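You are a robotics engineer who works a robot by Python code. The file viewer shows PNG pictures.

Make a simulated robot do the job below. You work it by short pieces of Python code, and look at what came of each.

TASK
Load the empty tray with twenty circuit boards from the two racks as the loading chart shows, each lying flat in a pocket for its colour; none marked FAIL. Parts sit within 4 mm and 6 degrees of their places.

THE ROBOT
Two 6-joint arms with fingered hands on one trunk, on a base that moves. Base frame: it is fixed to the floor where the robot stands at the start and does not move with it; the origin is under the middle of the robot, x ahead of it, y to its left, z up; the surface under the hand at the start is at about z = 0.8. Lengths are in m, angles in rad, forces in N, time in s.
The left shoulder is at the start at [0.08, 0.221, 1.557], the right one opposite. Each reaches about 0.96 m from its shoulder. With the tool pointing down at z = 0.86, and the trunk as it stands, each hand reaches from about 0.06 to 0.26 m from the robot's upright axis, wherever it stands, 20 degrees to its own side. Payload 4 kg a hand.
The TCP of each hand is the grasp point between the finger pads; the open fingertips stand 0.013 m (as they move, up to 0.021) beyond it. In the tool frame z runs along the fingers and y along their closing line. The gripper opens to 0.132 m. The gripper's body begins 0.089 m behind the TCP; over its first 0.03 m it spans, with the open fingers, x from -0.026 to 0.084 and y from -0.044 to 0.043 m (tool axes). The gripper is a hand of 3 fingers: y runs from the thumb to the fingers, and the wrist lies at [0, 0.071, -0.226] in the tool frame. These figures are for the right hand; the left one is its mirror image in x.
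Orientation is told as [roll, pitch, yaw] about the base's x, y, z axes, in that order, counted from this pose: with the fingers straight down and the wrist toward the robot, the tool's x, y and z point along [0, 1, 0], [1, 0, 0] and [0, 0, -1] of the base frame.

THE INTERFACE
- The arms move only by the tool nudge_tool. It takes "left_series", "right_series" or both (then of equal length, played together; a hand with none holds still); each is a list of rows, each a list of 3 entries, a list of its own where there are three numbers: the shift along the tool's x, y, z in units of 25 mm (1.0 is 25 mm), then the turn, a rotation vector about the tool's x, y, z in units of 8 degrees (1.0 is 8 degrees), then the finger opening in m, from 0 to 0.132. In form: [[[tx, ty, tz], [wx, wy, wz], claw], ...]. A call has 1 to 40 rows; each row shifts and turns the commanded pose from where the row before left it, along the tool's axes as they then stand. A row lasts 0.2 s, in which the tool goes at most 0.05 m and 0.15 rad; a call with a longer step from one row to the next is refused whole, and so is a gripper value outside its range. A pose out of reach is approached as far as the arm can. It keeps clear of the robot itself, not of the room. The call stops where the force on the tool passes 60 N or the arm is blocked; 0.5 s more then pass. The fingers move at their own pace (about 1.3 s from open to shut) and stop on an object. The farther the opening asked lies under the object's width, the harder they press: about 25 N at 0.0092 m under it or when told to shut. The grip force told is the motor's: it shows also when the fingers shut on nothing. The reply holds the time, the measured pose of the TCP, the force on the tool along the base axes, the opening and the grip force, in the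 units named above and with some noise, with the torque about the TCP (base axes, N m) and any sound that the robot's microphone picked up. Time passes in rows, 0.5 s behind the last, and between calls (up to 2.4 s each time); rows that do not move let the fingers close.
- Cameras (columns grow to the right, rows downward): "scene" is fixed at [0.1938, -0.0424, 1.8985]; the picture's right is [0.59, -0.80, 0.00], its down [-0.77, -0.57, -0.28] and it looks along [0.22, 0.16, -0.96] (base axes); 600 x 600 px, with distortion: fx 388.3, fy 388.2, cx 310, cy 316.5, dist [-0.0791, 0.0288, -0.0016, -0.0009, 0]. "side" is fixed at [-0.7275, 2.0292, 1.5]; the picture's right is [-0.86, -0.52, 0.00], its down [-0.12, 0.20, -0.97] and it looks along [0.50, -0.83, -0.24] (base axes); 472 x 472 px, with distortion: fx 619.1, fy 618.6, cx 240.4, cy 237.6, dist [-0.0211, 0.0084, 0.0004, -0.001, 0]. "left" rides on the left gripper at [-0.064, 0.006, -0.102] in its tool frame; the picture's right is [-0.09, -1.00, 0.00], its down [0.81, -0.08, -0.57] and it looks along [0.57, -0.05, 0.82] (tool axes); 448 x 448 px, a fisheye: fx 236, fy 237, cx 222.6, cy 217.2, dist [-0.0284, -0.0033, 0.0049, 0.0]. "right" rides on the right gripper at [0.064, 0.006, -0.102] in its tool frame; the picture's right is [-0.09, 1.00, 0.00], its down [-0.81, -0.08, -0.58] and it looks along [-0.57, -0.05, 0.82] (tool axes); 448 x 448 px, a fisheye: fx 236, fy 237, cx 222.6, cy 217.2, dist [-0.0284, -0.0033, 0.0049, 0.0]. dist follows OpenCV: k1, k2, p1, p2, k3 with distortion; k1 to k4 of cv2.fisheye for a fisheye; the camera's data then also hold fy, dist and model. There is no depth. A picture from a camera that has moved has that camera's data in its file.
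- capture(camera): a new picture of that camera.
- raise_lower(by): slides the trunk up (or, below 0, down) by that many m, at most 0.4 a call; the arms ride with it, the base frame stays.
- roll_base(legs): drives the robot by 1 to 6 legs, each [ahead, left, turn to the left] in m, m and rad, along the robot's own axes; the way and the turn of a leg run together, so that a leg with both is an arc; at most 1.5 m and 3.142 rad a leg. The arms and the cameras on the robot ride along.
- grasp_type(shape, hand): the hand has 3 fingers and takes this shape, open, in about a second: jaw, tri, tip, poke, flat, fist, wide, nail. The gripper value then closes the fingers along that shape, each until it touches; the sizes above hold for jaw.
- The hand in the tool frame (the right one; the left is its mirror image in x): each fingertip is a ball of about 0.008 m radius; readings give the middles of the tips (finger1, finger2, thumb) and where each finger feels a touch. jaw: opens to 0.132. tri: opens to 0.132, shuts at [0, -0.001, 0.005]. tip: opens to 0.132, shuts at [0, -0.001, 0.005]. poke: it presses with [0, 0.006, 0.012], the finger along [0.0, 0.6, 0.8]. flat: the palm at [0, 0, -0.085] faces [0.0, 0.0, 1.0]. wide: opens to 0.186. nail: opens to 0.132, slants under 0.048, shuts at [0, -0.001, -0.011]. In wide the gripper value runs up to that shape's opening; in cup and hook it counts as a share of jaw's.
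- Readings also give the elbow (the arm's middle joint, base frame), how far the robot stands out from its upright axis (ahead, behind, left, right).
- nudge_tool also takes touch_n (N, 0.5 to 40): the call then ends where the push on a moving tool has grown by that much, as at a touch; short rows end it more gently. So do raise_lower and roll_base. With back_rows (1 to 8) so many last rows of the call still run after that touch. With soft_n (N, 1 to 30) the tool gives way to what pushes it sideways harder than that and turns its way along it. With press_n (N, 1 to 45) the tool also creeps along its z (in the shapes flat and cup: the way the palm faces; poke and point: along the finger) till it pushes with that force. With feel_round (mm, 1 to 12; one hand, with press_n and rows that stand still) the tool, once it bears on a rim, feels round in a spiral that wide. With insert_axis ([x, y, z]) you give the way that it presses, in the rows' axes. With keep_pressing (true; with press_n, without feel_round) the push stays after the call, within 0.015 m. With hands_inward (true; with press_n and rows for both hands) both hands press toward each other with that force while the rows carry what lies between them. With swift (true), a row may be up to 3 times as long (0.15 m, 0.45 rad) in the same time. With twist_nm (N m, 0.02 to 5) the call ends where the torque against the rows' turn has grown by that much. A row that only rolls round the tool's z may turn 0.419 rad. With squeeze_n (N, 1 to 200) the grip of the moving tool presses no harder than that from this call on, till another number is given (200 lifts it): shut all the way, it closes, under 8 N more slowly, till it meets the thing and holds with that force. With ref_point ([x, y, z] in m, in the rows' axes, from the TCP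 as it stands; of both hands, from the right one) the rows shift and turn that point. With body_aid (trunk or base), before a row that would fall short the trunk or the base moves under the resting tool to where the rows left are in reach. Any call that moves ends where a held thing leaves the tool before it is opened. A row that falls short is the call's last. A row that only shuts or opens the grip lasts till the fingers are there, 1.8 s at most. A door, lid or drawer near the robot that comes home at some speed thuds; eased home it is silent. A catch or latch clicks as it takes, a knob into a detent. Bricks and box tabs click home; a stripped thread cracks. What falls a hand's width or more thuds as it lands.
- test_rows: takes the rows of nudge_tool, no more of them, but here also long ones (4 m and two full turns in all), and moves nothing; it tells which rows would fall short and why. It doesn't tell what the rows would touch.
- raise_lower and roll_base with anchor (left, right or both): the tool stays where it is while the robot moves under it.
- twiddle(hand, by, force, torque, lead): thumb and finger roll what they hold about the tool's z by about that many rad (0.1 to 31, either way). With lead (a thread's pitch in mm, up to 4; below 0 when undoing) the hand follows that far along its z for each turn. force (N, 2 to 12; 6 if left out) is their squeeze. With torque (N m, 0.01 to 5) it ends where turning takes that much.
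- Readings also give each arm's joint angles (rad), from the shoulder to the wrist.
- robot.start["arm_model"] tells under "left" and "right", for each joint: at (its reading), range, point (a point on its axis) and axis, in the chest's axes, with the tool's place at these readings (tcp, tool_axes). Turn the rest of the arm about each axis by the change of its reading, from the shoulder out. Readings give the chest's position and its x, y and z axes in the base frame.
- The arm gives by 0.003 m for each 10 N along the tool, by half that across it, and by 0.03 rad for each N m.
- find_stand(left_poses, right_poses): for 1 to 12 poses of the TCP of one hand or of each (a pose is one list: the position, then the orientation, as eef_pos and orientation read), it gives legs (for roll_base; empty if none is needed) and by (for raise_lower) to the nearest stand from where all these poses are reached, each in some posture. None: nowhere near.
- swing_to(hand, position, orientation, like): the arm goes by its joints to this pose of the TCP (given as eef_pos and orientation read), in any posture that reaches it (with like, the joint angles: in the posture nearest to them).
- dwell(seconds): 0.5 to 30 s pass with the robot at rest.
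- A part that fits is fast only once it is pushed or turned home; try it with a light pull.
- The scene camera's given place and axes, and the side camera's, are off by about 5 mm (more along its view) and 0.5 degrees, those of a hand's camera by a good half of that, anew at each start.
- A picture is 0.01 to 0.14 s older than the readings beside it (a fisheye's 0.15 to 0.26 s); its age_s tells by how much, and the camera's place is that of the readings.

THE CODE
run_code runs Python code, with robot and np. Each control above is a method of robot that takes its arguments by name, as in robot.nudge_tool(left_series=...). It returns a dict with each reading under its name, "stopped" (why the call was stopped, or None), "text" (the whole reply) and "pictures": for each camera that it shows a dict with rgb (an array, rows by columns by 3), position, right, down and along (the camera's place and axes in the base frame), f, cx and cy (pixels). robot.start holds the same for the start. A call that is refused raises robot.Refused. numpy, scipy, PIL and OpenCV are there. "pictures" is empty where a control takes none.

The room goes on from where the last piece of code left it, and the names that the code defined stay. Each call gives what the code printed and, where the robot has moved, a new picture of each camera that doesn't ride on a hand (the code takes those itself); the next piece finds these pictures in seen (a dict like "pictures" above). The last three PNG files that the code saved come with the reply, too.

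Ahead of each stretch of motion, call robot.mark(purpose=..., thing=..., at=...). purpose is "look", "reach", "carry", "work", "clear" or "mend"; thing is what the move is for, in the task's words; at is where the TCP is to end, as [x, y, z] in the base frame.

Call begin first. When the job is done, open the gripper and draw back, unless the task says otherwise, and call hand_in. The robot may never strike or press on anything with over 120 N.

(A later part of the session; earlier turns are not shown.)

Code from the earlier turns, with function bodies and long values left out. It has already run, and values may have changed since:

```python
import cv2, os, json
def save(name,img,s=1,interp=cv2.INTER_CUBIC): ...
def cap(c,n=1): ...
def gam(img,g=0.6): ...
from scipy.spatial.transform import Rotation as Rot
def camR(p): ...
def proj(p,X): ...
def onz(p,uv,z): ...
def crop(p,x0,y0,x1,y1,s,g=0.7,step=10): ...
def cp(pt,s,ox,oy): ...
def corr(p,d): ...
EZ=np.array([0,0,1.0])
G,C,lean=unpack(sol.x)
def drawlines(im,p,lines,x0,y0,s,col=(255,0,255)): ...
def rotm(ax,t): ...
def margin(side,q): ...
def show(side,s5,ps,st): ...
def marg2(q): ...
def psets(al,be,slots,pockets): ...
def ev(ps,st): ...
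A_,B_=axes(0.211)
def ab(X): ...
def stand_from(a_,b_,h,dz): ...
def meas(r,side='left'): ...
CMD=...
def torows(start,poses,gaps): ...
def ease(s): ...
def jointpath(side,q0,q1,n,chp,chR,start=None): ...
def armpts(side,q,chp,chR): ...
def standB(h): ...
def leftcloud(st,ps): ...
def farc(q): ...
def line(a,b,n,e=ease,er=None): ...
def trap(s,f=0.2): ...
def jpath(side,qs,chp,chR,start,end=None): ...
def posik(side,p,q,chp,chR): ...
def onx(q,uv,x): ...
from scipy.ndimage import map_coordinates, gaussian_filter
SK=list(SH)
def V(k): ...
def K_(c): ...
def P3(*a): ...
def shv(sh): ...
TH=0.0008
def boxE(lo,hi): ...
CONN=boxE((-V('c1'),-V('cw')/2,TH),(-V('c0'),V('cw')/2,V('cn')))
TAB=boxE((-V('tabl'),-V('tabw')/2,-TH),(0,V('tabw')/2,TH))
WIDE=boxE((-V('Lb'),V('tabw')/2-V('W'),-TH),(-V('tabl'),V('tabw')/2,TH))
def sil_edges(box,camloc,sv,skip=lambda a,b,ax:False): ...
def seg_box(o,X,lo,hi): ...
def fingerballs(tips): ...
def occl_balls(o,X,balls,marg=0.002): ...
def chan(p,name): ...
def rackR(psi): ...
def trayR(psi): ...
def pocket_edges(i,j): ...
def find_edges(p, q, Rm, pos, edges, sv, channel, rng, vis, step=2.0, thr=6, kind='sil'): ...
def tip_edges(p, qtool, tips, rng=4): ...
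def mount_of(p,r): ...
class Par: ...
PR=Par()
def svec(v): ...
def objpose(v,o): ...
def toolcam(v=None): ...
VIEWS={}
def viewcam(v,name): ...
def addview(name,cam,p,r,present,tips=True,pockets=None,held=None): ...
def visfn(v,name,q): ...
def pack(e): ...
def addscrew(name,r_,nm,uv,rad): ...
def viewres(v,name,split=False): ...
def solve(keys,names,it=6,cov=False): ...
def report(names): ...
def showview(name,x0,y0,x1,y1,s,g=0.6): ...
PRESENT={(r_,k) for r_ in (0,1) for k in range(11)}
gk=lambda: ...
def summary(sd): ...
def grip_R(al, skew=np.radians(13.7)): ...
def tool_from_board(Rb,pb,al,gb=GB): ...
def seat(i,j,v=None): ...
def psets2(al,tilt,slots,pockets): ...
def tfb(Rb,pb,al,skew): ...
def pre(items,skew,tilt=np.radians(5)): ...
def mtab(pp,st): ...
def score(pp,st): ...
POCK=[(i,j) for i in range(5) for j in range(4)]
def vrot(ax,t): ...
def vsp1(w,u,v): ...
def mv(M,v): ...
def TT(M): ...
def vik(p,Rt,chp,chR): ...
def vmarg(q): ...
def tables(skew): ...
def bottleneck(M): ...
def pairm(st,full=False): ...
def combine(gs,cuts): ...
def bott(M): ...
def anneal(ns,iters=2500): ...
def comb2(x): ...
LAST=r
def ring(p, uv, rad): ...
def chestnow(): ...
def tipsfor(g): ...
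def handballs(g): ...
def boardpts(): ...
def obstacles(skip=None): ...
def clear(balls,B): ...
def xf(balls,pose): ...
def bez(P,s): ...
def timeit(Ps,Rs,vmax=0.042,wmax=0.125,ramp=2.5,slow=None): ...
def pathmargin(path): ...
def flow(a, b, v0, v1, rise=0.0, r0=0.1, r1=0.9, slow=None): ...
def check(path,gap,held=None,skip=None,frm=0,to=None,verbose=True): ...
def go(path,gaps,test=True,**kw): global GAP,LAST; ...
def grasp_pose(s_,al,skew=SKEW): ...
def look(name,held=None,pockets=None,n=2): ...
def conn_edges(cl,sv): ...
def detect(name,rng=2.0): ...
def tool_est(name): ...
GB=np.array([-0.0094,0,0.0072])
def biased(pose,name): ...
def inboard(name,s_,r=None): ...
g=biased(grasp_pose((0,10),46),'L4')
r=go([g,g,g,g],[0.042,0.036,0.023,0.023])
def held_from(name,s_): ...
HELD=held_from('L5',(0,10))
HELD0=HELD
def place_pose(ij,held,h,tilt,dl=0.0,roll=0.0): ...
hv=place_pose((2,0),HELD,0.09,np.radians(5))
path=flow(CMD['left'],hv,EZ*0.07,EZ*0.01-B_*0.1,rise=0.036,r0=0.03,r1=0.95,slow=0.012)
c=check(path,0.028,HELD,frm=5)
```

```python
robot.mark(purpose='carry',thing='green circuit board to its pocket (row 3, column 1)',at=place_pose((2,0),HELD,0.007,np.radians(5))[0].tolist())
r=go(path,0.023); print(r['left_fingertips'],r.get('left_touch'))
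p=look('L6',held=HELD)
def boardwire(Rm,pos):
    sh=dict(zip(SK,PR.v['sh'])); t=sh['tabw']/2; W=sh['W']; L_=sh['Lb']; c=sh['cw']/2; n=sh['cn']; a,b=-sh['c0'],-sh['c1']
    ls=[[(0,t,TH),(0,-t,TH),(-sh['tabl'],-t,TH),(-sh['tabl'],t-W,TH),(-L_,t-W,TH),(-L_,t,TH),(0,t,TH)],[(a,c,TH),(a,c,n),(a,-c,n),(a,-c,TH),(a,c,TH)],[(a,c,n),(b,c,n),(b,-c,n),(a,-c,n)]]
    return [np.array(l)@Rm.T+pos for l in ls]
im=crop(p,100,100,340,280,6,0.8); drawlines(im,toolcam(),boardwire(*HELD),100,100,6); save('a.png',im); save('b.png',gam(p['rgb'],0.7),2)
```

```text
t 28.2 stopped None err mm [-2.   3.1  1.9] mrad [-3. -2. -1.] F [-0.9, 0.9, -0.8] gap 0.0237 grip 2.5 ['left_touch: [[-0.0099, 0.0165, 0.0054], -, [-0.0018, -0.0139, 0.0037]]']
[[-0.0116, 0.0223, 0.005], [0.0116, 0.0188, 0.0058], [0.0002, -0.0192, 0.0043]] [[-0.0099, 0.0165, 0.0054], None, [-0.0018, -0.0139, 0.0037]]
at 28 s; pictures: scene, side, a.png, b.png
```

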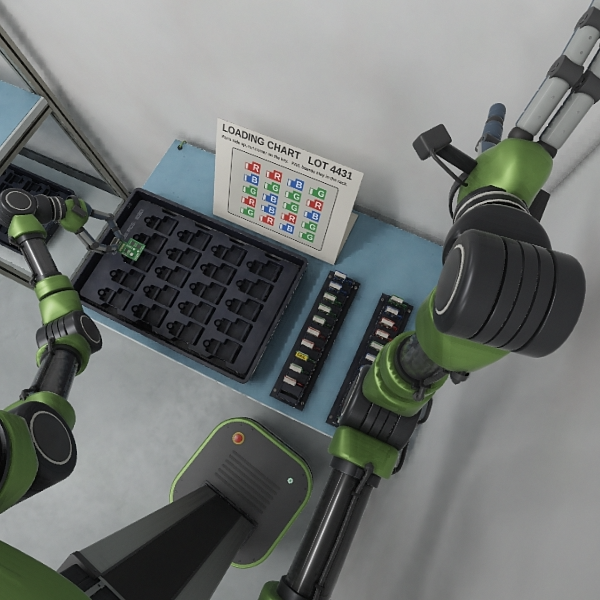

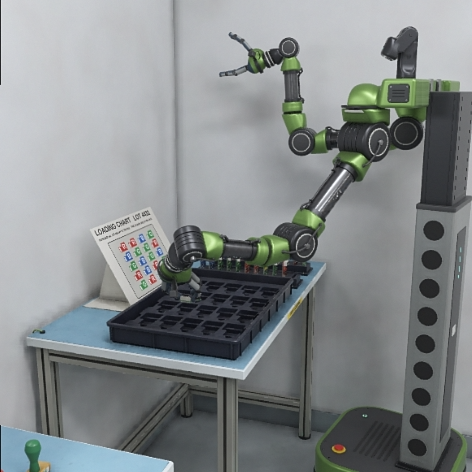

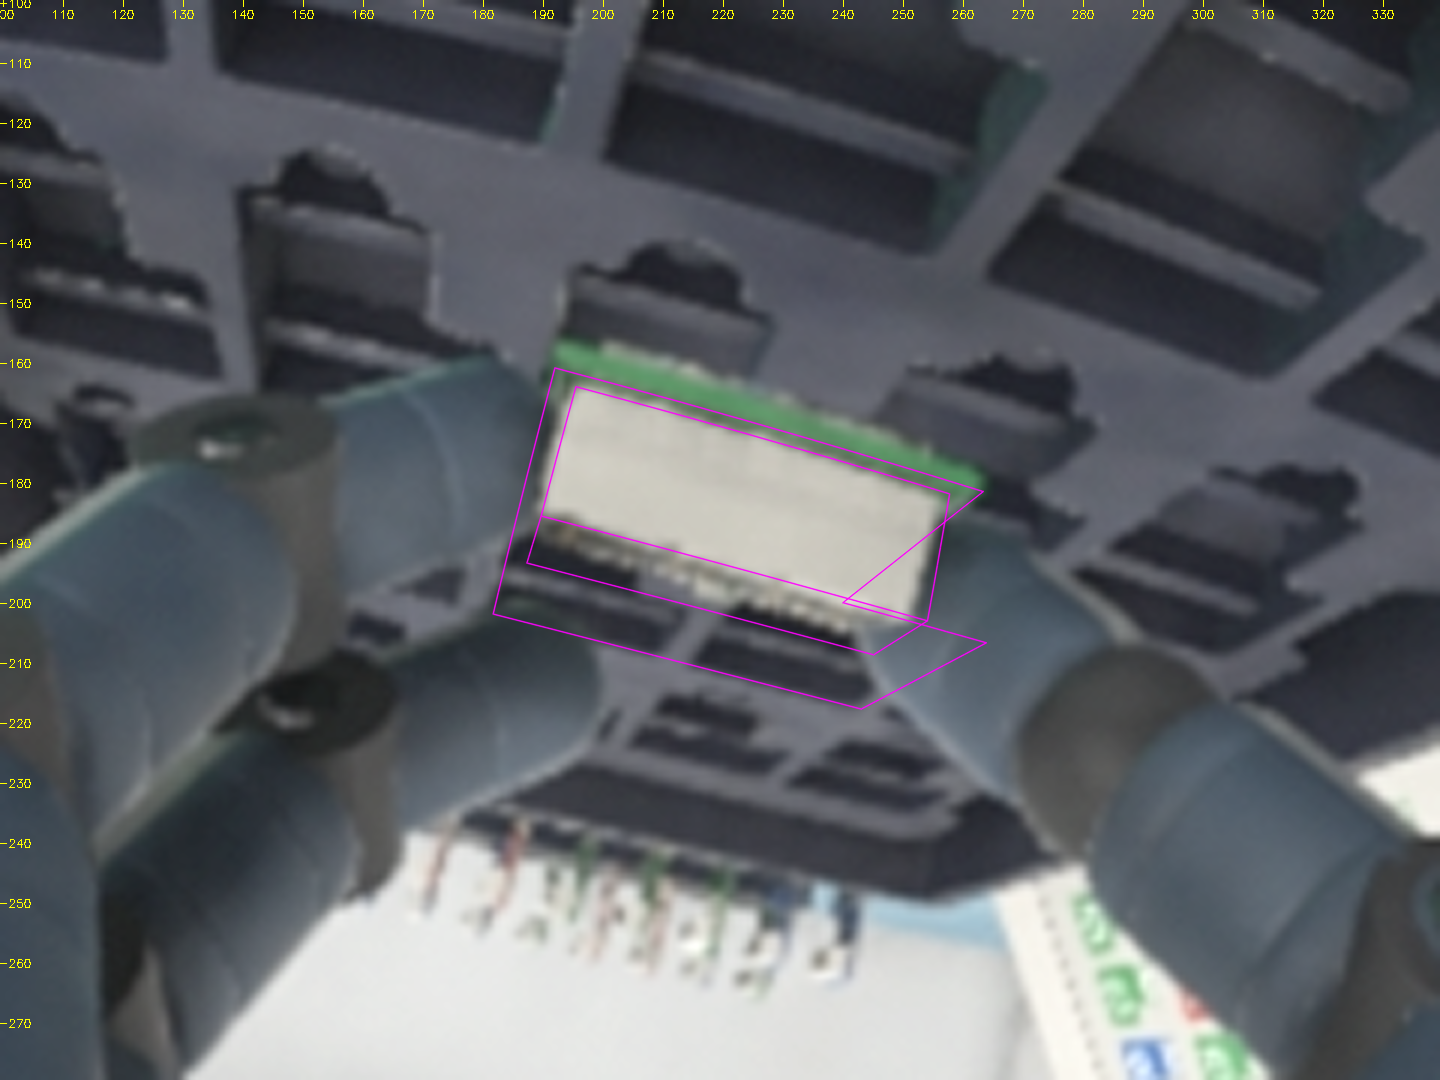

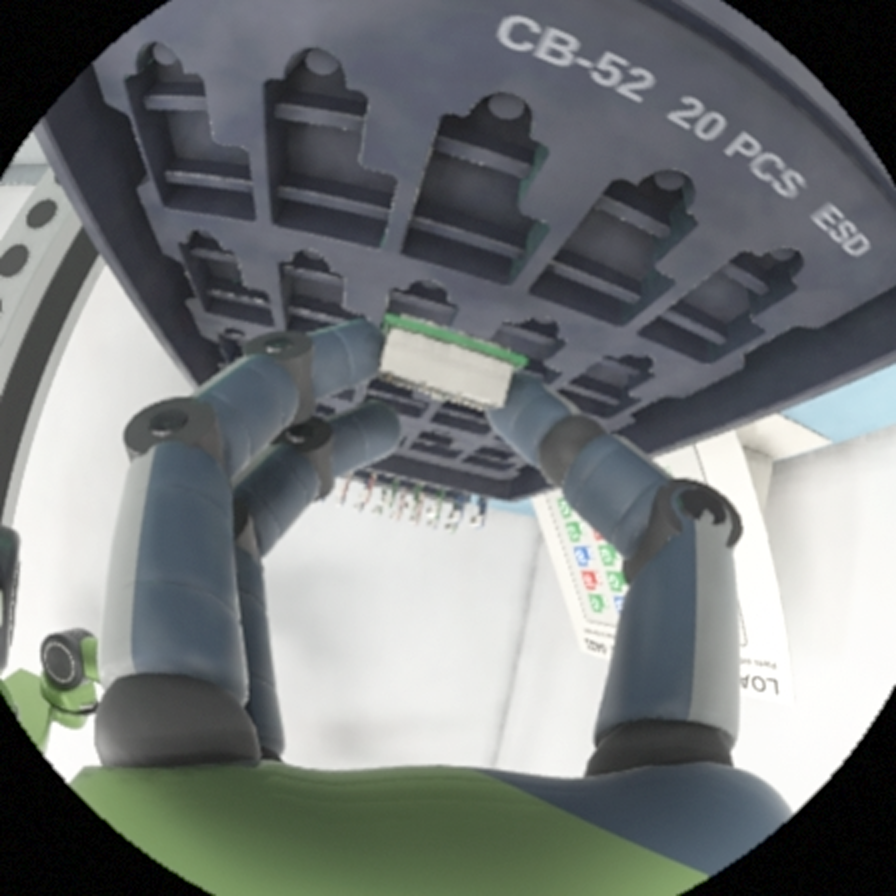

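```python
for rng_ in (4,2): detect('L6',rng_); solve(['v_L6'],['L6'],4)
report(['L6']); pe,Re=tool_est('L6'); print('vs cmd',((pe-CMD['left'][0])*1000).round(1),(Rot.from_matrix(Re@CMD['left'][1].T).as_rotvec()*1000).round(1))
S3=cap('scene',4); D3=cap('side',4); q=corr(S3,PR.v['m_scene'])
def droop(held,d):
    Rh=held[0]@rotm([0,1,0],-d); return Rh,held[1]+held[0]@GB-Rh@GB
im=crop(q,100,220,165,280,16,0.7)
for d,c in ((0,(255,0,255)),(10,(255,255,0)),(20,(0,255,255))):
    h=droop(HELD,np.radians(d)); drawlines(im,q,boardwire(Re@h[0],Re@h[1]+pe)[:1],100,220,16,c)
save('a.png',im)
q=corr(D3,C['side']); im=crop(q,150,255,225,315,14,0.7)
for d,c in ((0,(255,0,255)),(10,(255,255,0)),(20,(0,255,255))):
    h=droop(HELD,np.radians(d)); drawlines(im,q,boardwire(Re@h[0],Re@h[1]+pe)[:1],150,255,14,c)
save('b.png',im)
save('c.png',showview('L6',40,10,420,200,4,0.6))
```

```text
L6 boards - tray 303:0.40 pts - tips 22:0.60 [ 0.0012 -0.0014  0.0012  0.0007  0.      0.0012]
vs cmd [ 0.3  3.2 -0.2] [-3.1 -1.5 -1.8]
at 28 s; pictures: a.png, b.png, c.png
```

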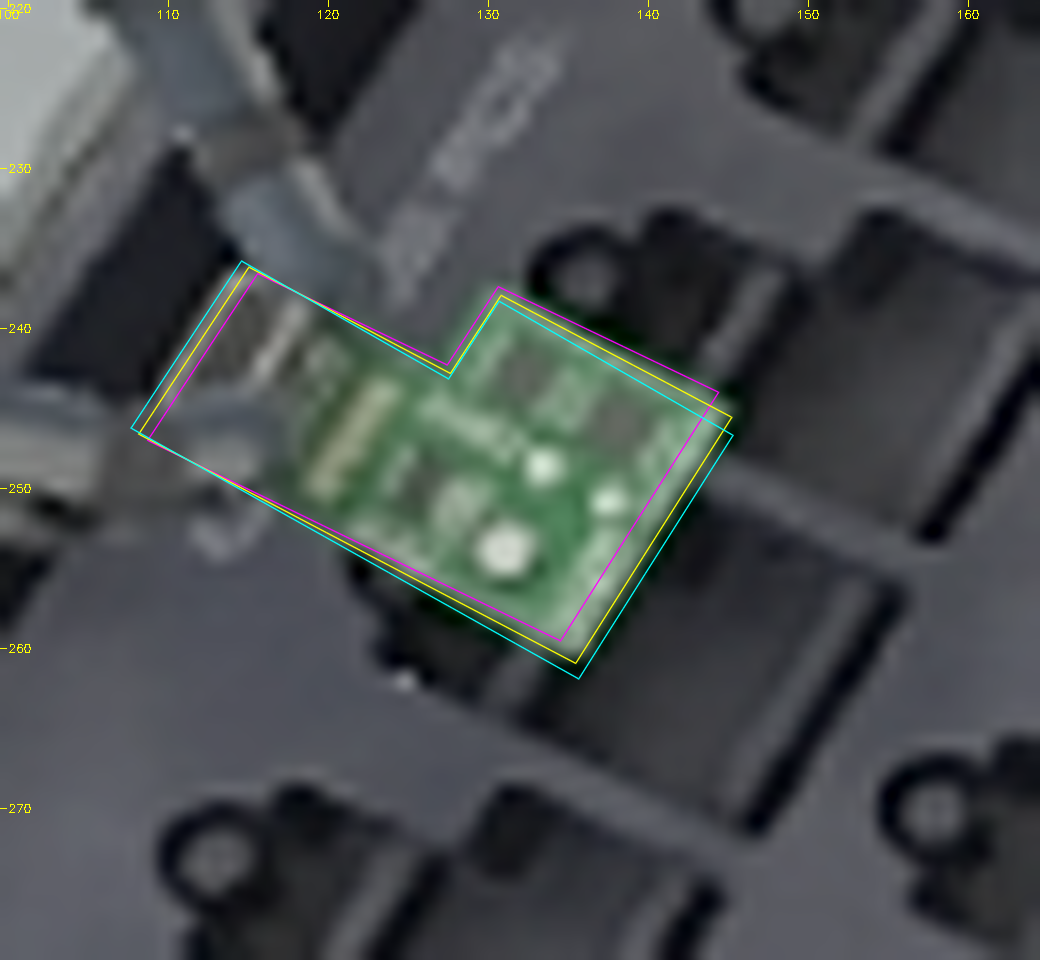

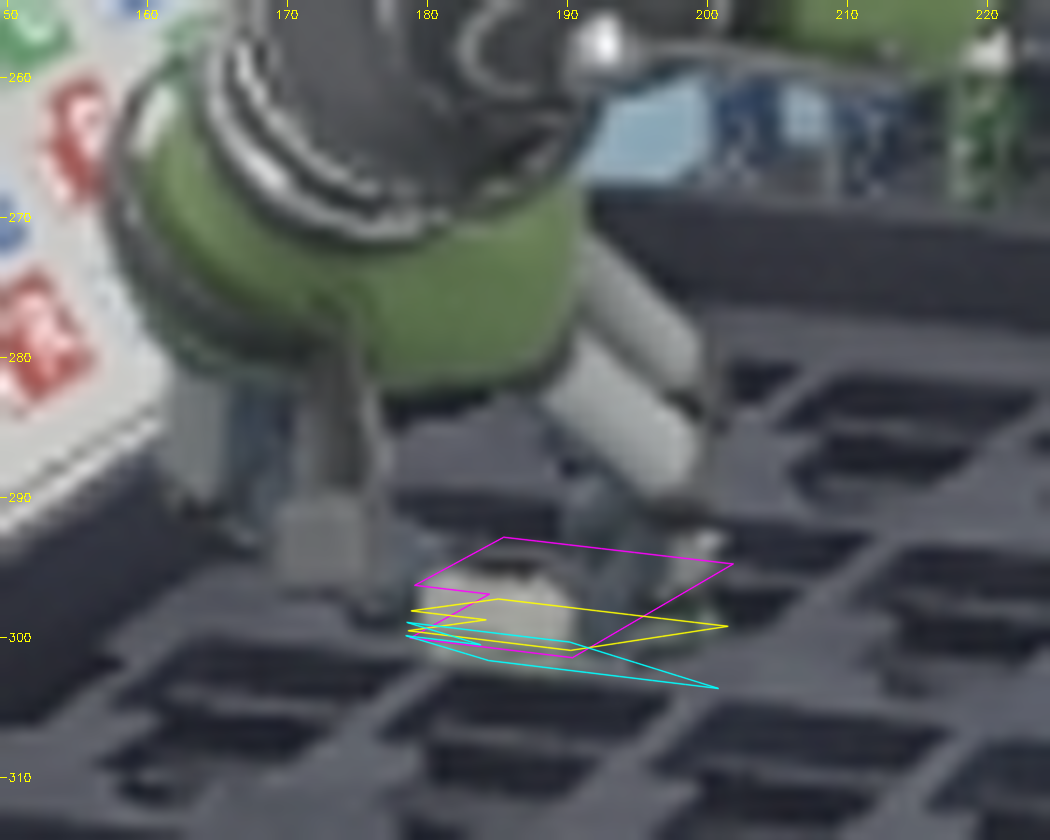

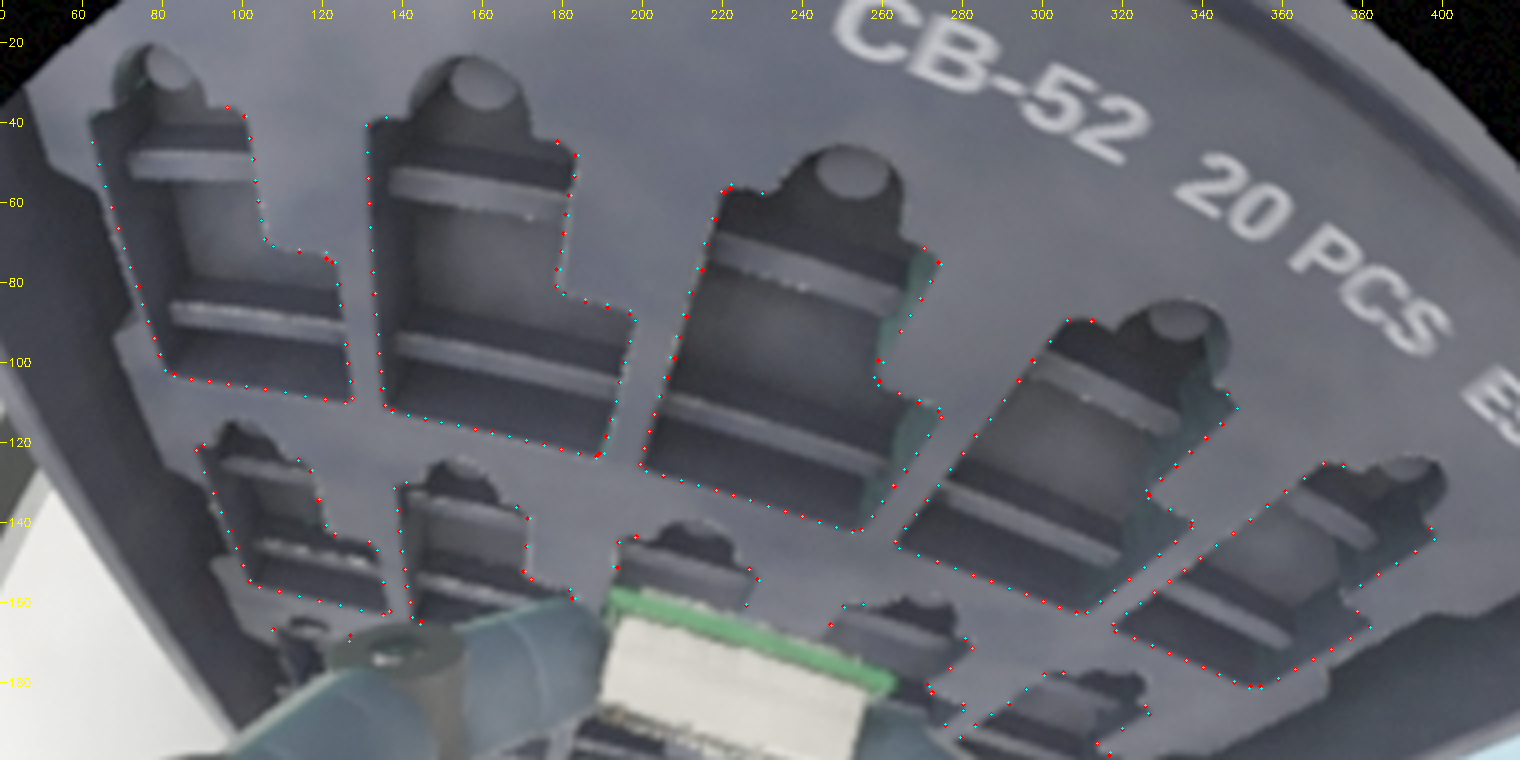

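```python
def pcb_edges(cl,sv):
    n=TH if cl[2]>0 else -TH
    t=V('tabw')/2; o=[(K_(0),t),(K_(0),-t),(-V('tabl'),-t),(-V('tabl'),t-V('W')),(-V('Lb'),t-V('W')),(-V('Lb'),t),(K_(0),t)]; ed=[]
    for i in range(6):
        a=np.array([o[i][0]@sv,o[i][1]@sv]); b=np.array([o[i+1][0]@sv,o[i+1][1]@sv]); d=(b-a)/np.linalg.norm(b-a); out=np.array([-d[1],d[0]])
        facing=(cl[:2]-a)@out>0; nn=-n if facing else n
        mid=(a+b)/2-out*(0 if facing else 0.003)
        ed.append((P3(o[i][0],o[i][1],nn),P3(o[i+1][0],o[i+1][1],nn),np.r_[mid,n*(3 if facing else 1)]))
    return ed
def hpose(h0,x):
    Rh=h0[0]@Rot.from_rotvec(x[3:6]).as_matrix(); return Rh,h0[1]+h0[0]@(GB+x[:3])-Rh@GB
def fit_board(views,h0,col,sg,x0=None,rngs=(3,2,1.5),verbose=True):
    # views: (picture, camera in the frame of h0, balls or None, free 2d shift sigma)
    x=np.zeros(6+2*len(views)); sv=svec(PR.v)
    if x0 is not None: x[:6]=x0
    sgs=np.r_[sg,np.repeat([max(v[3],1e-3) for v in views],2)]
    for rng_ in rngs:
        Rh,ph=hpose(h0,x); EE=[]
        for vi,(p,q,balls,_) in enumerate(views):
            q=dict(q); q['cx']=q['cx']+x[6+2*vi]; q['cy']=q['cy']+x[7+2*vi]; cl=Rh.T@(q['position']-ph); hand=q['model']=='fisheye'
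            def vis(X,marg=-0.003 if hand else 0.002):
                uv=proj(q,X); ok=(uv.min(1)>5)&(uv.max(1)<p['rgb'].shape[0]-6)
                if hand: ok&=(uv[:,1]<372)&(np.hypot(uv[:,0]-q['cx'],uv[:,1]-q['cy'])<235)
                if balls is not None: ok&=~occl_balls(q['position'],X,balls,marg)
                for b in (CONN,TAB,WIDE): ok&=~seg_box(cl,(X-ph)@Rh,b[0]@sv+0.0002,b[1]@sv-0.0002)
                return ok
            def visp(X):
                ok=vis(X,0.001); ok&=~seg_box(cl,(X-ph)@Rh,CONN[0]@sv-[0,0.0005,-0.001],CONN[1]@sv+[0,0.001,0.002]); return ok
            e=find_edges(p,q,Rh,ph,pcb_edges(cl,sv),sv,col,rng_,visp,thr=2.5); wt=[0.9 if hand else 0.5]*len(e)
            if hand:
                e2=find_edges(p,q,Rh,ph,conn_edges(cl,sv),sv,'w',rng_,vis,thr=12); e+=e2; wt+=[0.6]*len(e2)
            EE.append((pack(e),np.array(wt)) if e else None)
        def res(x):
            Rh,ph=hpose(h0,x); out=[]
            for vi,(p,q,_,_) in enumerate(views):
                if EE[vi] is None: continue
                e,wt=EE[vi]; out.append(((proj(q,(e['M']@sv)@Rh.T+ph)+x[6+2*vi:8+2*vi]-e['uv'])*e['nr']).sum(1)/wt)
            return np.concatenate(out) if out else np.zeros(0)
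        for it in range(5):
            r0=res(x); J=np.array([(res(x+np.eye(len(x))[i]*1e-5)-r0)/1e-5 for i in range(len(x))]).T; w=1/(1+(r0/1.5)**2)
            H=J.T@(J*w[:,None])+np.diag(1/sgs**2); x=x-np.linalg.solve(H,J.T@(w*r0)+x/sgs**2)
    sd=np.sqrt(np.diag(np.linalg.inv(H)))
    if verbose: print('  board shift mm',(x[:3]*1000).round(1),'+-',(sd[:3]*1000).round(1),'roll/pitch/yaw deg',np.degrees(x[3:6]).round(1),'+-',np.degrees(sd[3:6]).round(1),'n',[0 if e is None else len(e[1]) for e in EE],'rms %.2f'%(np.median(np.abs(r0))*1.48),x[6:].round(1))
    return hpose(h0,x),x,EE,sd
def into(q,pose):
    q=dict(q); Rc=camR(q)@pose[1]; q['position']=pose[1].T@(q['position']-pose[0]); q['right'],q['down'],q['along']=Rc; return q
def drawfit(p,q,h,EE,x2,box,s,g=0.75):
    q=dict(q); q['cx']=q['cx']+x2[0]; q['cy']=q['cy']+x2[1]
    im=crop(p,*box,s,g,20); drawlines(im,q,boardwire(*h),box[0],box[1],s)
    if EE is not None:
        for b in EE[0]['uv']: cv2.circle(im,tuple(((b-box[:2]+0.5)*s).astype(int)),2,(255,255,0),-1)
    return im
def hballs(): 
    hb=handballs(0.03); fb=fingerballs(LAST['left_fingertips']); return np.r_[fb,hb[len(fb):]]
vw=[(VIEWS['L6']['p'],toolcam(),fingerballs(LAST['left_fingertips']),0),(S3,into(corr(S3,PR.v['m_scene']),(pe,Re)),hballs(),0.5)]
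HS=np.r_[0.002,0.002,0.002,np.radians([3,12,3])]
h,x,EE,sd=fit_board(vw,HELD0,'G',HS,x0=[0,0,0,0,-0.17,0])
save('a.png',drawfit(vw[0][0],vw[0][1],h,EE[0],x[6:8],np.array([160,140,290,230]),8)); save('b.png',drawfit(S3,vw[1][1],h,EE[1],x[8:10],np.array([100,220,165,280]),14))
Rt_,pt_=objpose(PR.v,('tray',)); sh=dict(zip(SK,PR.v['sh']))
for z in (-0.006,-0.008,-0.010,-0.012):
    f=lambda nm,uv,j:round(float((Rt_.T@(onz(viewcam(PR.v,nm),uv,pt_[2]+z)-pt_))[0]-sh['pb']*(3-j)),4)
    print(z,'tab rib',f('L6',(240,78.3),0),f('L0',cp((490,368),8,220,260),3),'wide rib',f('L6',(234.5,118.3),0),f('L3',cp((165,105),4,40,60),3),f('L3',cp((65,268),4,40,60),3))
```

```text
board shift mm [-2.2  0.4 -1.1] +- [0.6 0.2 0.2] roll/pitch/yaw deg [-1.3 -0.8 -0.2] +- [0.5 2.5 0.8] n [47, 25] rms 0.67 [0.  0.  0.2 0.1]
-0.006 tab rib 0.0687 0.0614 wide rib 0.0201 0.0103 0.0129
-0.008 tab rib 0.0671 0.0646 wide rib 0.0178 0.0118 0.0145
-0.01 tab rib 0.0654 0.0678 wide rib 0.0155 0.0134 0.016
-0.012 tab rib 0.0638 0.071 wide rib 0.0132 0.0149 0.0176
at 28 s; pictures: a.png, b.png
```

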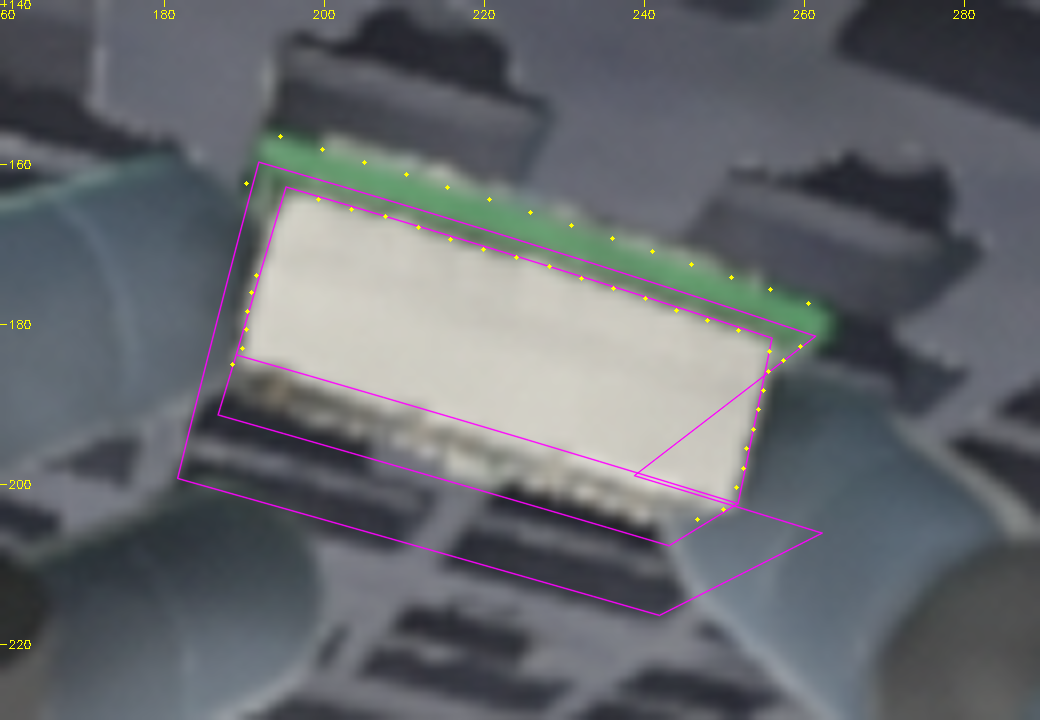

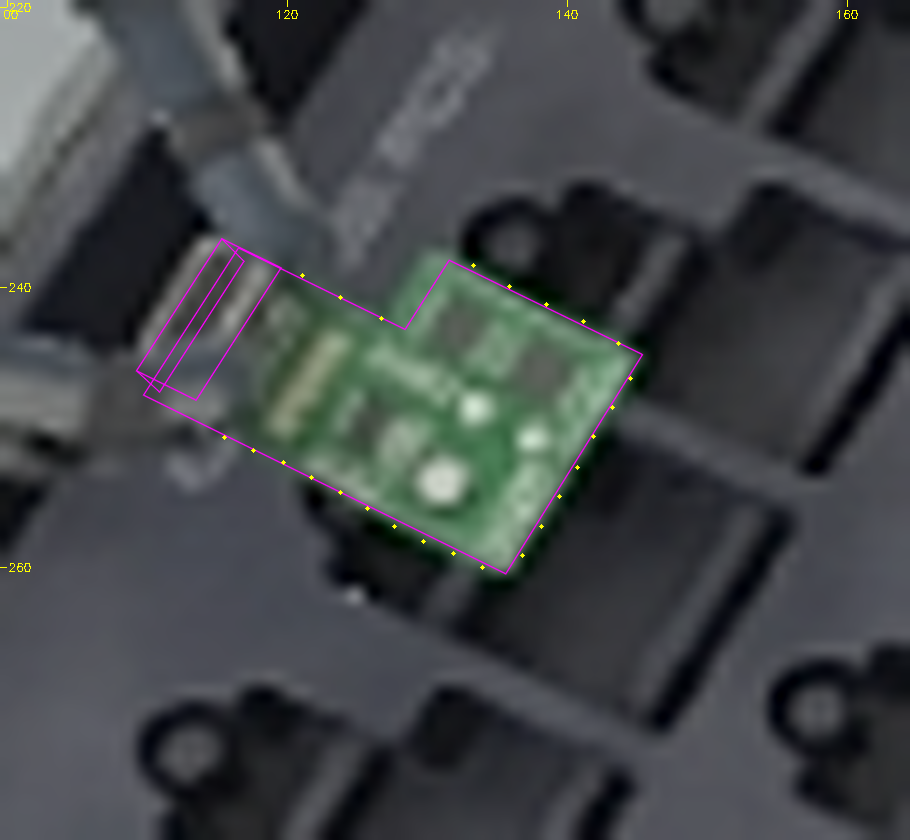

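```python
def chan(p,name):
    if 'ch' not in p: p['ch']={}
    if name not in p['ch']:
        f=p['rgbf']; r_,g,b=f[...,0],f[...,1],f[...,2]
        im={'w':f.min(2),'l':f.mean(2),'G':g-0.3*(r_+b)/2,'R':r_-0.3*(g+b)/2,'B':b-0.3*(r_+g)/2}[name]
        p['ch'][name]=gaussian_filter(im,0.5)
    return p['ch'][name]
S3.pop('ch'); VIEWS['L6']['p'].pop('ch')
h,x,EE,sd=fit_board(vw,droop(HELD0,np.radians(9)),'G',np.r_[0.001,0.002,0.0015,np.radians([3,2,3])])
save('a.png',drawfit(vw[0][0],vw[0][1],h,EE[0],x[6:8],np.array([160,140,290,230]),8)); save('b.png',drawfit(S3,vw[1][1],h,EE[1],x[8:10],np.array([100,220,165,280]),14))
Rs,ps=seat(2,0); print('board now in seat frame',np.degrees(Rot.from_matrix(Rs.T@Re@h[0]).as_rotvec()).round(1),(Rs.T@(Re@(h[1]+h[0]@GB)+pe-ps)*1000).round(1))
print('tips in board',((np.array(LAST['left_fingertips'])-h[1])@h[0]*1000).round(1))
```

```text
board shift mm [-1.7  0.5 -1. ] +- [0.4 0.1 0.2] roll/pitch/yaw deg [-1.4  2.2  0. ] +- [0.5 1.6 0.8] n [39, 25] rms 0.38 [-0.  -0.  -0.4 -0.5]
board now in seat frame [ -1.4 -11.6  -0.2] [-8.4 -0.5 95.6]
tips in board [[ -8.6  21.5   8. ]
 [-23.2  12.8  24.3]
 [ -9.7 -21.6   9.9]]
at 28 s; pictures: a.png, b.png
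```

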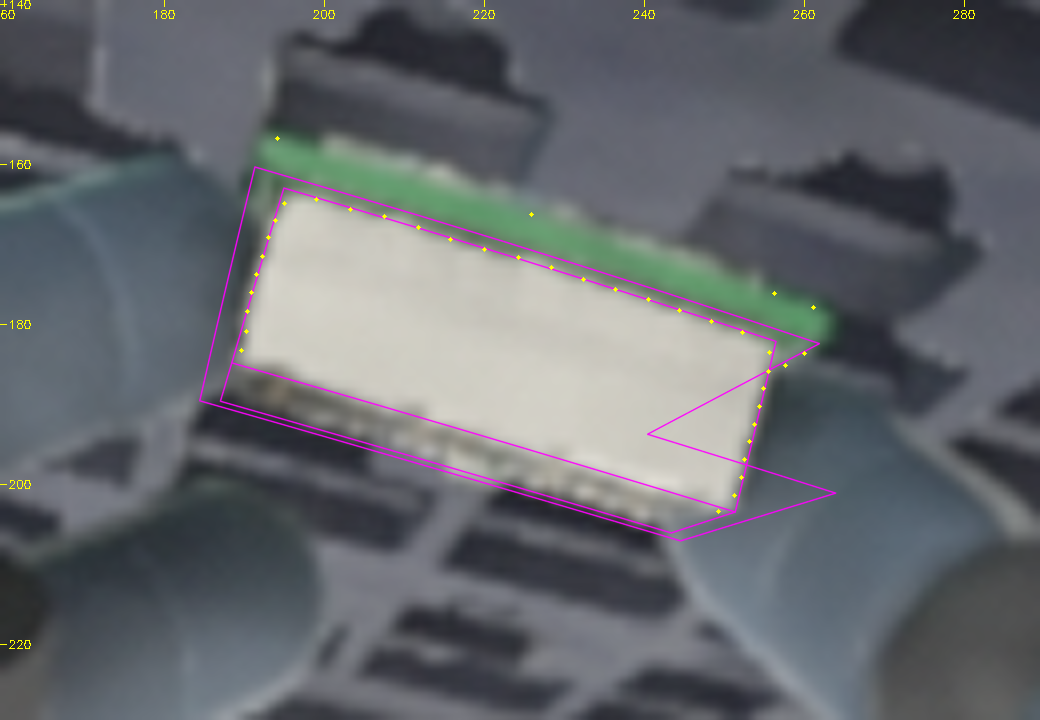

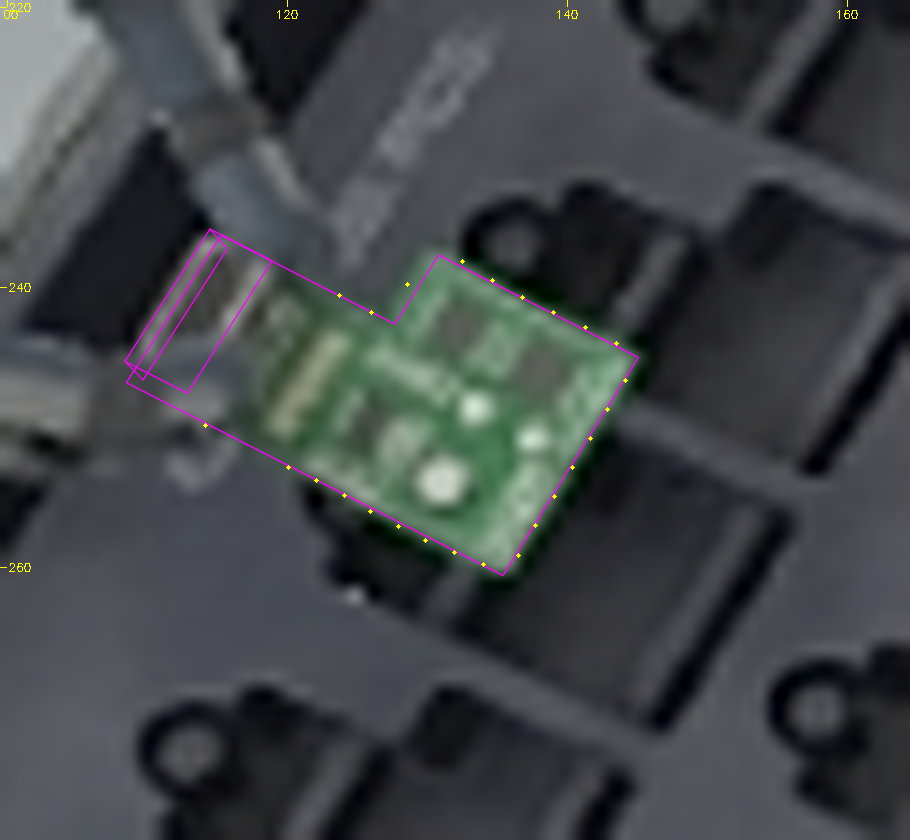

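```python
def seat(i,j,v=None):
    v=v or PR.v; sh=dict(zip(SK,v['sh'])); Rm,p=objpose(v,('tray',))
    return Rm,p+Rm@np.array([sh['pb']*(3-j)+sh['pl']-(sh['pl']-sh['Lb'])/2,-sh['pa']*(4-i)-sh['ptw']/2,-0.0057])
def place_pose(ij,held,h,tilt,dl=0.0,roll=0.0,dw=0.0):
    Rs,ps=seat(*ij); Rb=Rs@rotm([0,1,0],-tilt)@rotm([1,0,0],roll); pb=ps+Rs@(GB+[dl,dw,h])-Rb@GB
    Rt=Rb@held[0].T; return pb-Rt@held[1],Rt
for nm in VIEWS:
    if nm!='L5': detect(nm,2.0)
VIEWS['L5']['E'].pop(('b',0,10),None); VIEWS['L5']['T']=[]; VIEWS['L6']['T']=[]; VIEWS['L5']['usetips']=VIEWS['L6']['usetips']=False
sd=solve(gk(),list(VIEWS),3); summary(sd)
HELD=h; hv=biased(place_pose((2,0),HELD,0.034,np.radians(10)),'L6')
path=line(CMD['left'],hv,5,lambda s:trap(s,0.35)); check(path,0.026,HELD)
r=go(path,0.018); print(r['left_fingertips'])
def measure_held(name,col,sg,h0,scene=True,draw=True):
    p=look(name,held=h0); VIEWS[name]['usetips']=False
    for rng_ in (5,3,2): detect(name,rng_); solve(['v_'+name],[name],3)
    report([name]); pe,Re=tool_est(name); print('  vs cmd',((pe-CMD['left'][0])*1000).round(1),(Rot.from_matrix(Re@CMD['left'][1].T).as_rotvec()*1000).round(1))
    vw=[(p,toolcam(),fingerballs(LAST['left_fingertips']),0)]
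    if scene:
        S_=cap('scene',2); X,rad=armpts('left',LAST['left_joint angles'],*chestnow()); arm=np.c_[(X[:24]-pe)@Re,rad[:24]+0.008]
        vw.append((S_,into(corr(S_,PR.v['m_scene']),(pe,Re)),np.r_[hballs(),arm],0.4))
    h,x,EE,sd=fit_board(vw,h0,col,sg)
    if draw:
        ims=[drawfit(p,vw[0][1],h,EE[0],x[6:8],np.array([150,90,310,250]),5)]
        drawlines(ims[0],viewcam(PR.v,name),[pocketwire(*ij) for ij in POCK if np.linalg.norm(seat(*ij)[1]-pe)<0.09],150,90,5,(0,255,255))
        if scene:
            c=proj(vw[1][1],h[1]+h[0]@[-0.04,0,0]).astype(int); ims.append(drawfit(S_,vw[1][1],h,EE[1],x[8:10],np.r_[c-25,c+25],16))
        save('a.png',np.concatenate(ims,1))
    return h
def pocketwire(i,j):
    Rm,p=objpose(PR.v,('tray',)); sv=svec(PR.v); e=pocket_edges(i,j); return [Rm@(a@sv)+p for a,b in e]+[Rm@(e[0][0]@sv)+p]
def inseat(name,ij,h):
    pe,Re=tool_est(name); Rs,ps=seat(*ij); Rb=Rs.T@Re@h[0]; pb=Rs.T@(Re@h[1]+pe-ps)
    print('  in seat frame: roll/pitch/yaw',np.degrees(Rot.from_matrix(Rb).as_rotvec()).round(1),'pinch off',((pb+Rb@GB-GB)*1000).round(1),'wide end off',((pb+Rb@[-0.084,0,0]+[0.084,0,0])*1000).round(1),
      'tips z over insert',(((np.array(LAST['left_fingertips'])@Re.T+pe)[:,2]-PR.v['tray'][2])*1000).round(1))
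HELD=measure_held('L7','G',np.r_[0.001,0.001,0.001,np.radians([1.5,2,1.5])],HELD); inseat('L7',(2,0),HELD)
```

```text
{'tabw': 0.0354, 'W': 0.0521, 'tabl': 0.039, 'Lb': 0.084, 'c0': 0.0024, 'c1': 0.0161, 'cw': 0.0313, 'cn': 0.0117, 'pw': 0.0566, 'pl': 0.0895, 'pls': 0.0516, 'ptw': 0.0399, 'pa': 0.0655, 'pb': 0.1199, 'La': 0.3705, 'Ls': 0.085, 'zs': -0.0818, 'sa': -0.178, 'sb': -0.0084, 'pitch': 0.036, 'rf': 0.0081}
rack0 [0.5748 0.1413 0.2131] +- [0.0006 0.0006 0.0014]
rack1 [ 0.6108 -0.025   0.2137] +- [0.0007 0.0006 0.0017]
rz [0.8903] +- [0.0007]
tray [0.1982 0.2288 0.8356 0.2115] +- [0.0006 0.0005 0.0007 0.0012]
rth [0.0091] +- [0.0002]
m_left [ 0.0005 -0.0008  0.0029  0.0049 -0.0023  0.0043] +- [0.0003 0.0002 0.0006 0.0009 0.0009 0.0011]
m_scene [-0.0008  0.0006  0.0074  0.0027  0.0038  0.0107] +- [0.0028 0.0028 0.002  0.0025 0.0024 0.0013]
[[[ 0.1 -0.3 -0.4 -0.  -0.1  0.1  0.   0.  -0.   0.   0.3]
  [ 0.1 -0.   0.1  0.1 -0.  -0.1 -0.   0.  -0.  -0.  -0.1]]

 [[ 0.  -0.1  0.1  0.1  0.2  0.1  0.1 -0.2  0.   0.1  0.2]
  [ 0.1  0.   0.   0.1  0.1  0.1  0.1  0.1  0.  -0.2 -0.3]]]
rows 5 margin 0.21 hand [('insert', 27.9), ('rim', 48.3), ('table', 60.5)] board [('insert', 14.1), ('table', 46.7), ('rim', 70.0)] arm [('rim', 145.5)] right arm 0.291
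t 29.8 stopped None err mm [-1.1 -0.4  0.4] mrad [ 5. -3.  0.] F [0.5, 0.3, -0.5] gap 0.0209 grip 9.0 ['left_touch: [[-0.01, 0.0178, 0.006], -, [-0.0015, -0.0124, 0.0032]]']
[[-0.0119, 0.0226, 0.0066], [0.0115, 0.0118, 0.0032], [-0.0006, -0.0184, 0.0045]]
L7 boards - tray 240:0.45 pts - tips - [ 0.0019 -0.0007  0.0003  0.0009  0.0003  0.0014]
  vs cmd [ 1.4  1.1 -0.9] [ 3.4 -1.6 -0.2]
  board shift mm [0.1 1.9 0.7] +- [0.4 0.1 0.1] roll/pitch/yaw deg [-2.1  2.8  0.9] +- [0.5 0.4 0.7] n [42, 26] rms 0.56 [-0.   0.  -0.1 -0.2]
  in seat frame: roll/pitch/yaw [-2.3 -7.5  0.8] pinch off [-2.6  1.1 33.7] wide end off [-1.  -0.4 24. ] tips z over insert [34.  49.7 36.5]
at 30 s; pictures: scene, side, a.png
```

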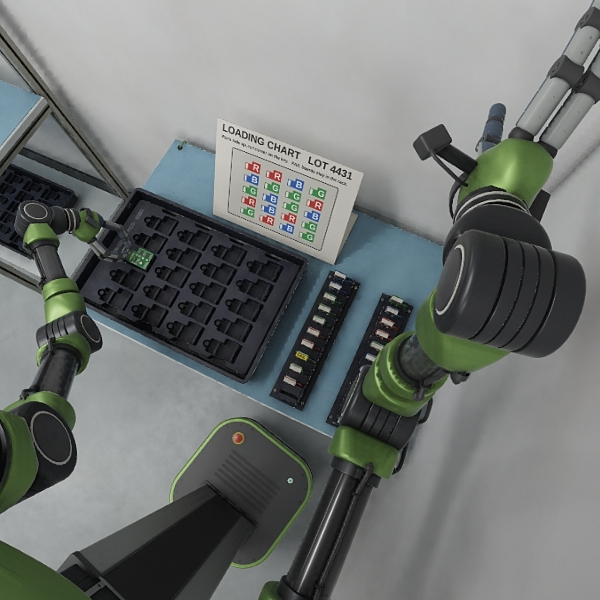

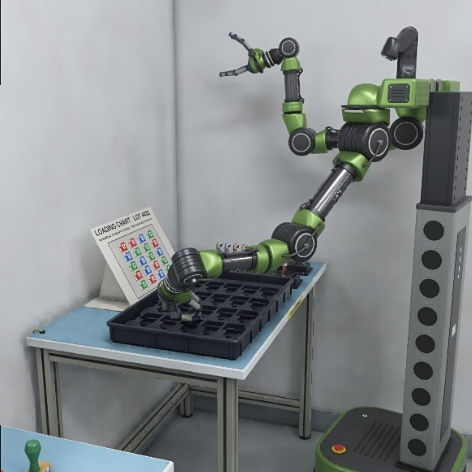

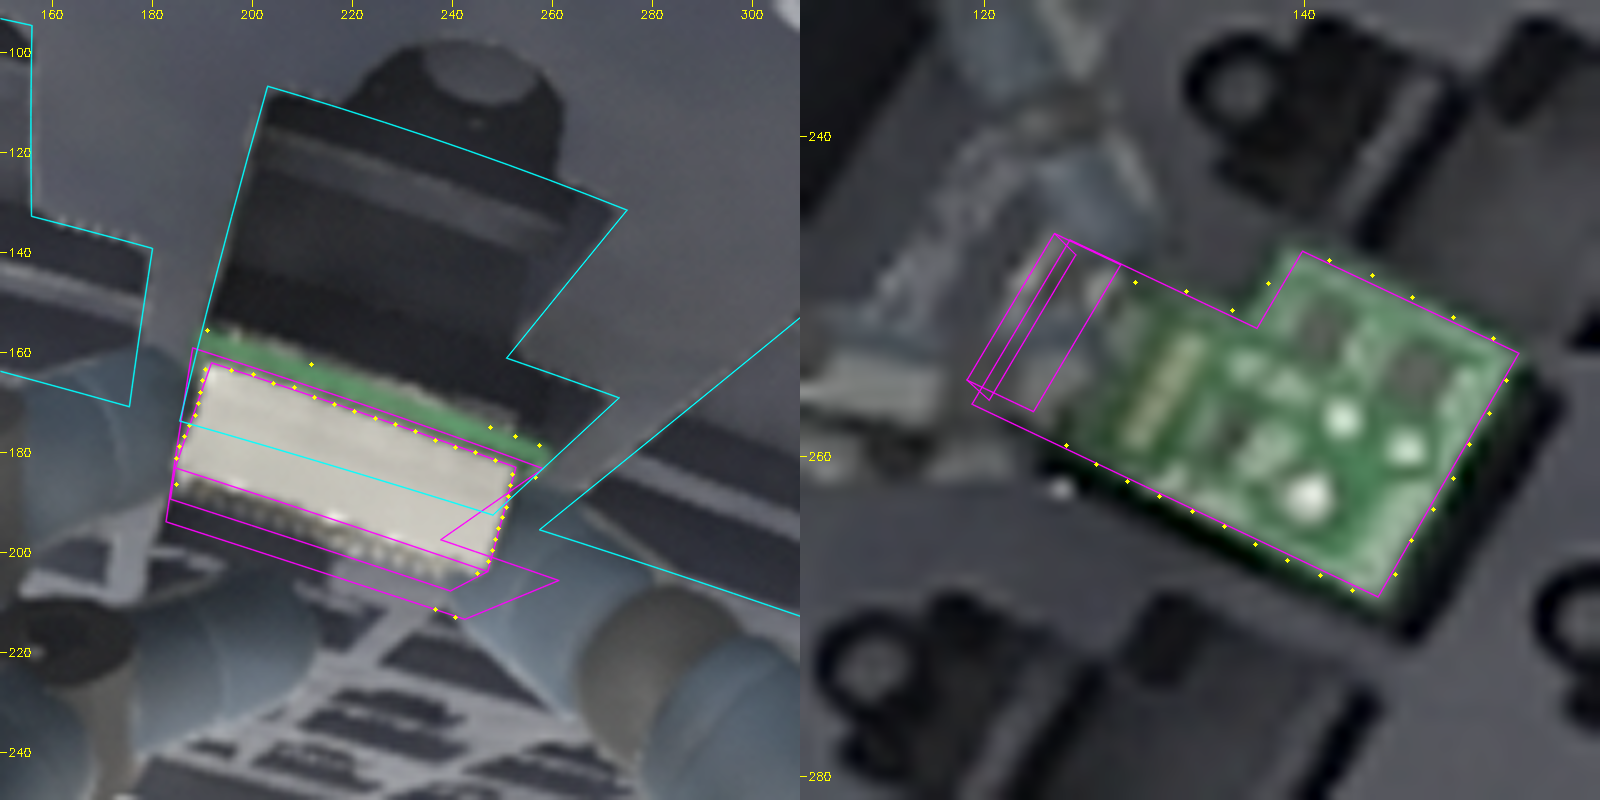

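```python
HELD=droop(HELD,np.radians(3))
tg=biased(place_pose((2,0),HELD,0.004,np.radians(8)),'L7')
mid=biased(place_pose((2,0),HELD,0.024,np.radians(9)),'L7')
path=line(CMD['left'],mid,2,lambda s:s)+line(mid,tg,5,lambda s:s); check(path,0.026,HELD)
r=go(path,0.018,touch_n=3.0); print(r['left_fingertips'],r['text'][:200])
H8=measure_held('L8','G',np.r_[0.001,0.001,0.001,np.radians([1.5,3,1.5])],HELD); inseat('L8',(2,0),H8)
save('b.png',gam(VIEWS['L8']['p']['rgb'],0.6),2)
```

```text
rows 7 margin 0.31 hand [('insert', -2.4), ('rim', 22.1), ('table', 30.2)] board [('insert', -12.0), ('table', 20.6), ('rim', 67.4)] arm [('rim', 115.5)] right arm 0.291
t 31.9 stopped stopped in row 7 (left hand): the force on the tool changed by as much as was asked; the commanded pose now lies on the row's line, as far along as the tool got err mm [-0.4  0.8  5. ] mrad [ 7. -1. -0.] F [-0.1, 0.5, -0.1] gap 0.0209 grip 9.7 ['left_touch: [[-0.0107, 0.0171, 0.0049], -, [-0.001, -0.0131, 0.0051]]']
[[-0.0119, 0.0226, 0.0066], [0.0115, 0.0118, 0.0032], [-0.0006, -0.0184, 0.0045]] time: 31.9
left_eef_pos: [0.2574, 0.6878, 0.8548]
left_orientation: [0.723, -0.197, -2.777]
left_contact_force: [-0.1, 0.5, -0.1]
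left_ft_torque: [0.0, 0.01, 0.0]
left_finger_gap: 0.0209
left_gripper_
L8 boards - tray 168:0.33 pts - tips - [ 0.0011 -0.001   0.0001  0.0012  0.0004  0.0012]
  vs cmd [ 2.3 -0.6 -0.4] [-1.2 -0.9  1.1]
  board shift mm [ 0.1 -0.6 -0.1] +- [0.4 0.1 0.2] roll/pitch/yaw deg [-0.2  5.1 -0.8] +- [0.5 1.7 0.7] n [40, 24] rms 0.38 [ 0.  -0.  -0.5 -0.2]
  in seat frame: roll/pitch/yaw [-0.2 -3.  -0.8] pinch off [-0.8 -0.9  9.4] wide end off [-0.3  0.   5.4] tips z over insert [10.6 26.2 11.5]
at 32 s; pictures: scene, side, a.png, b.png
```

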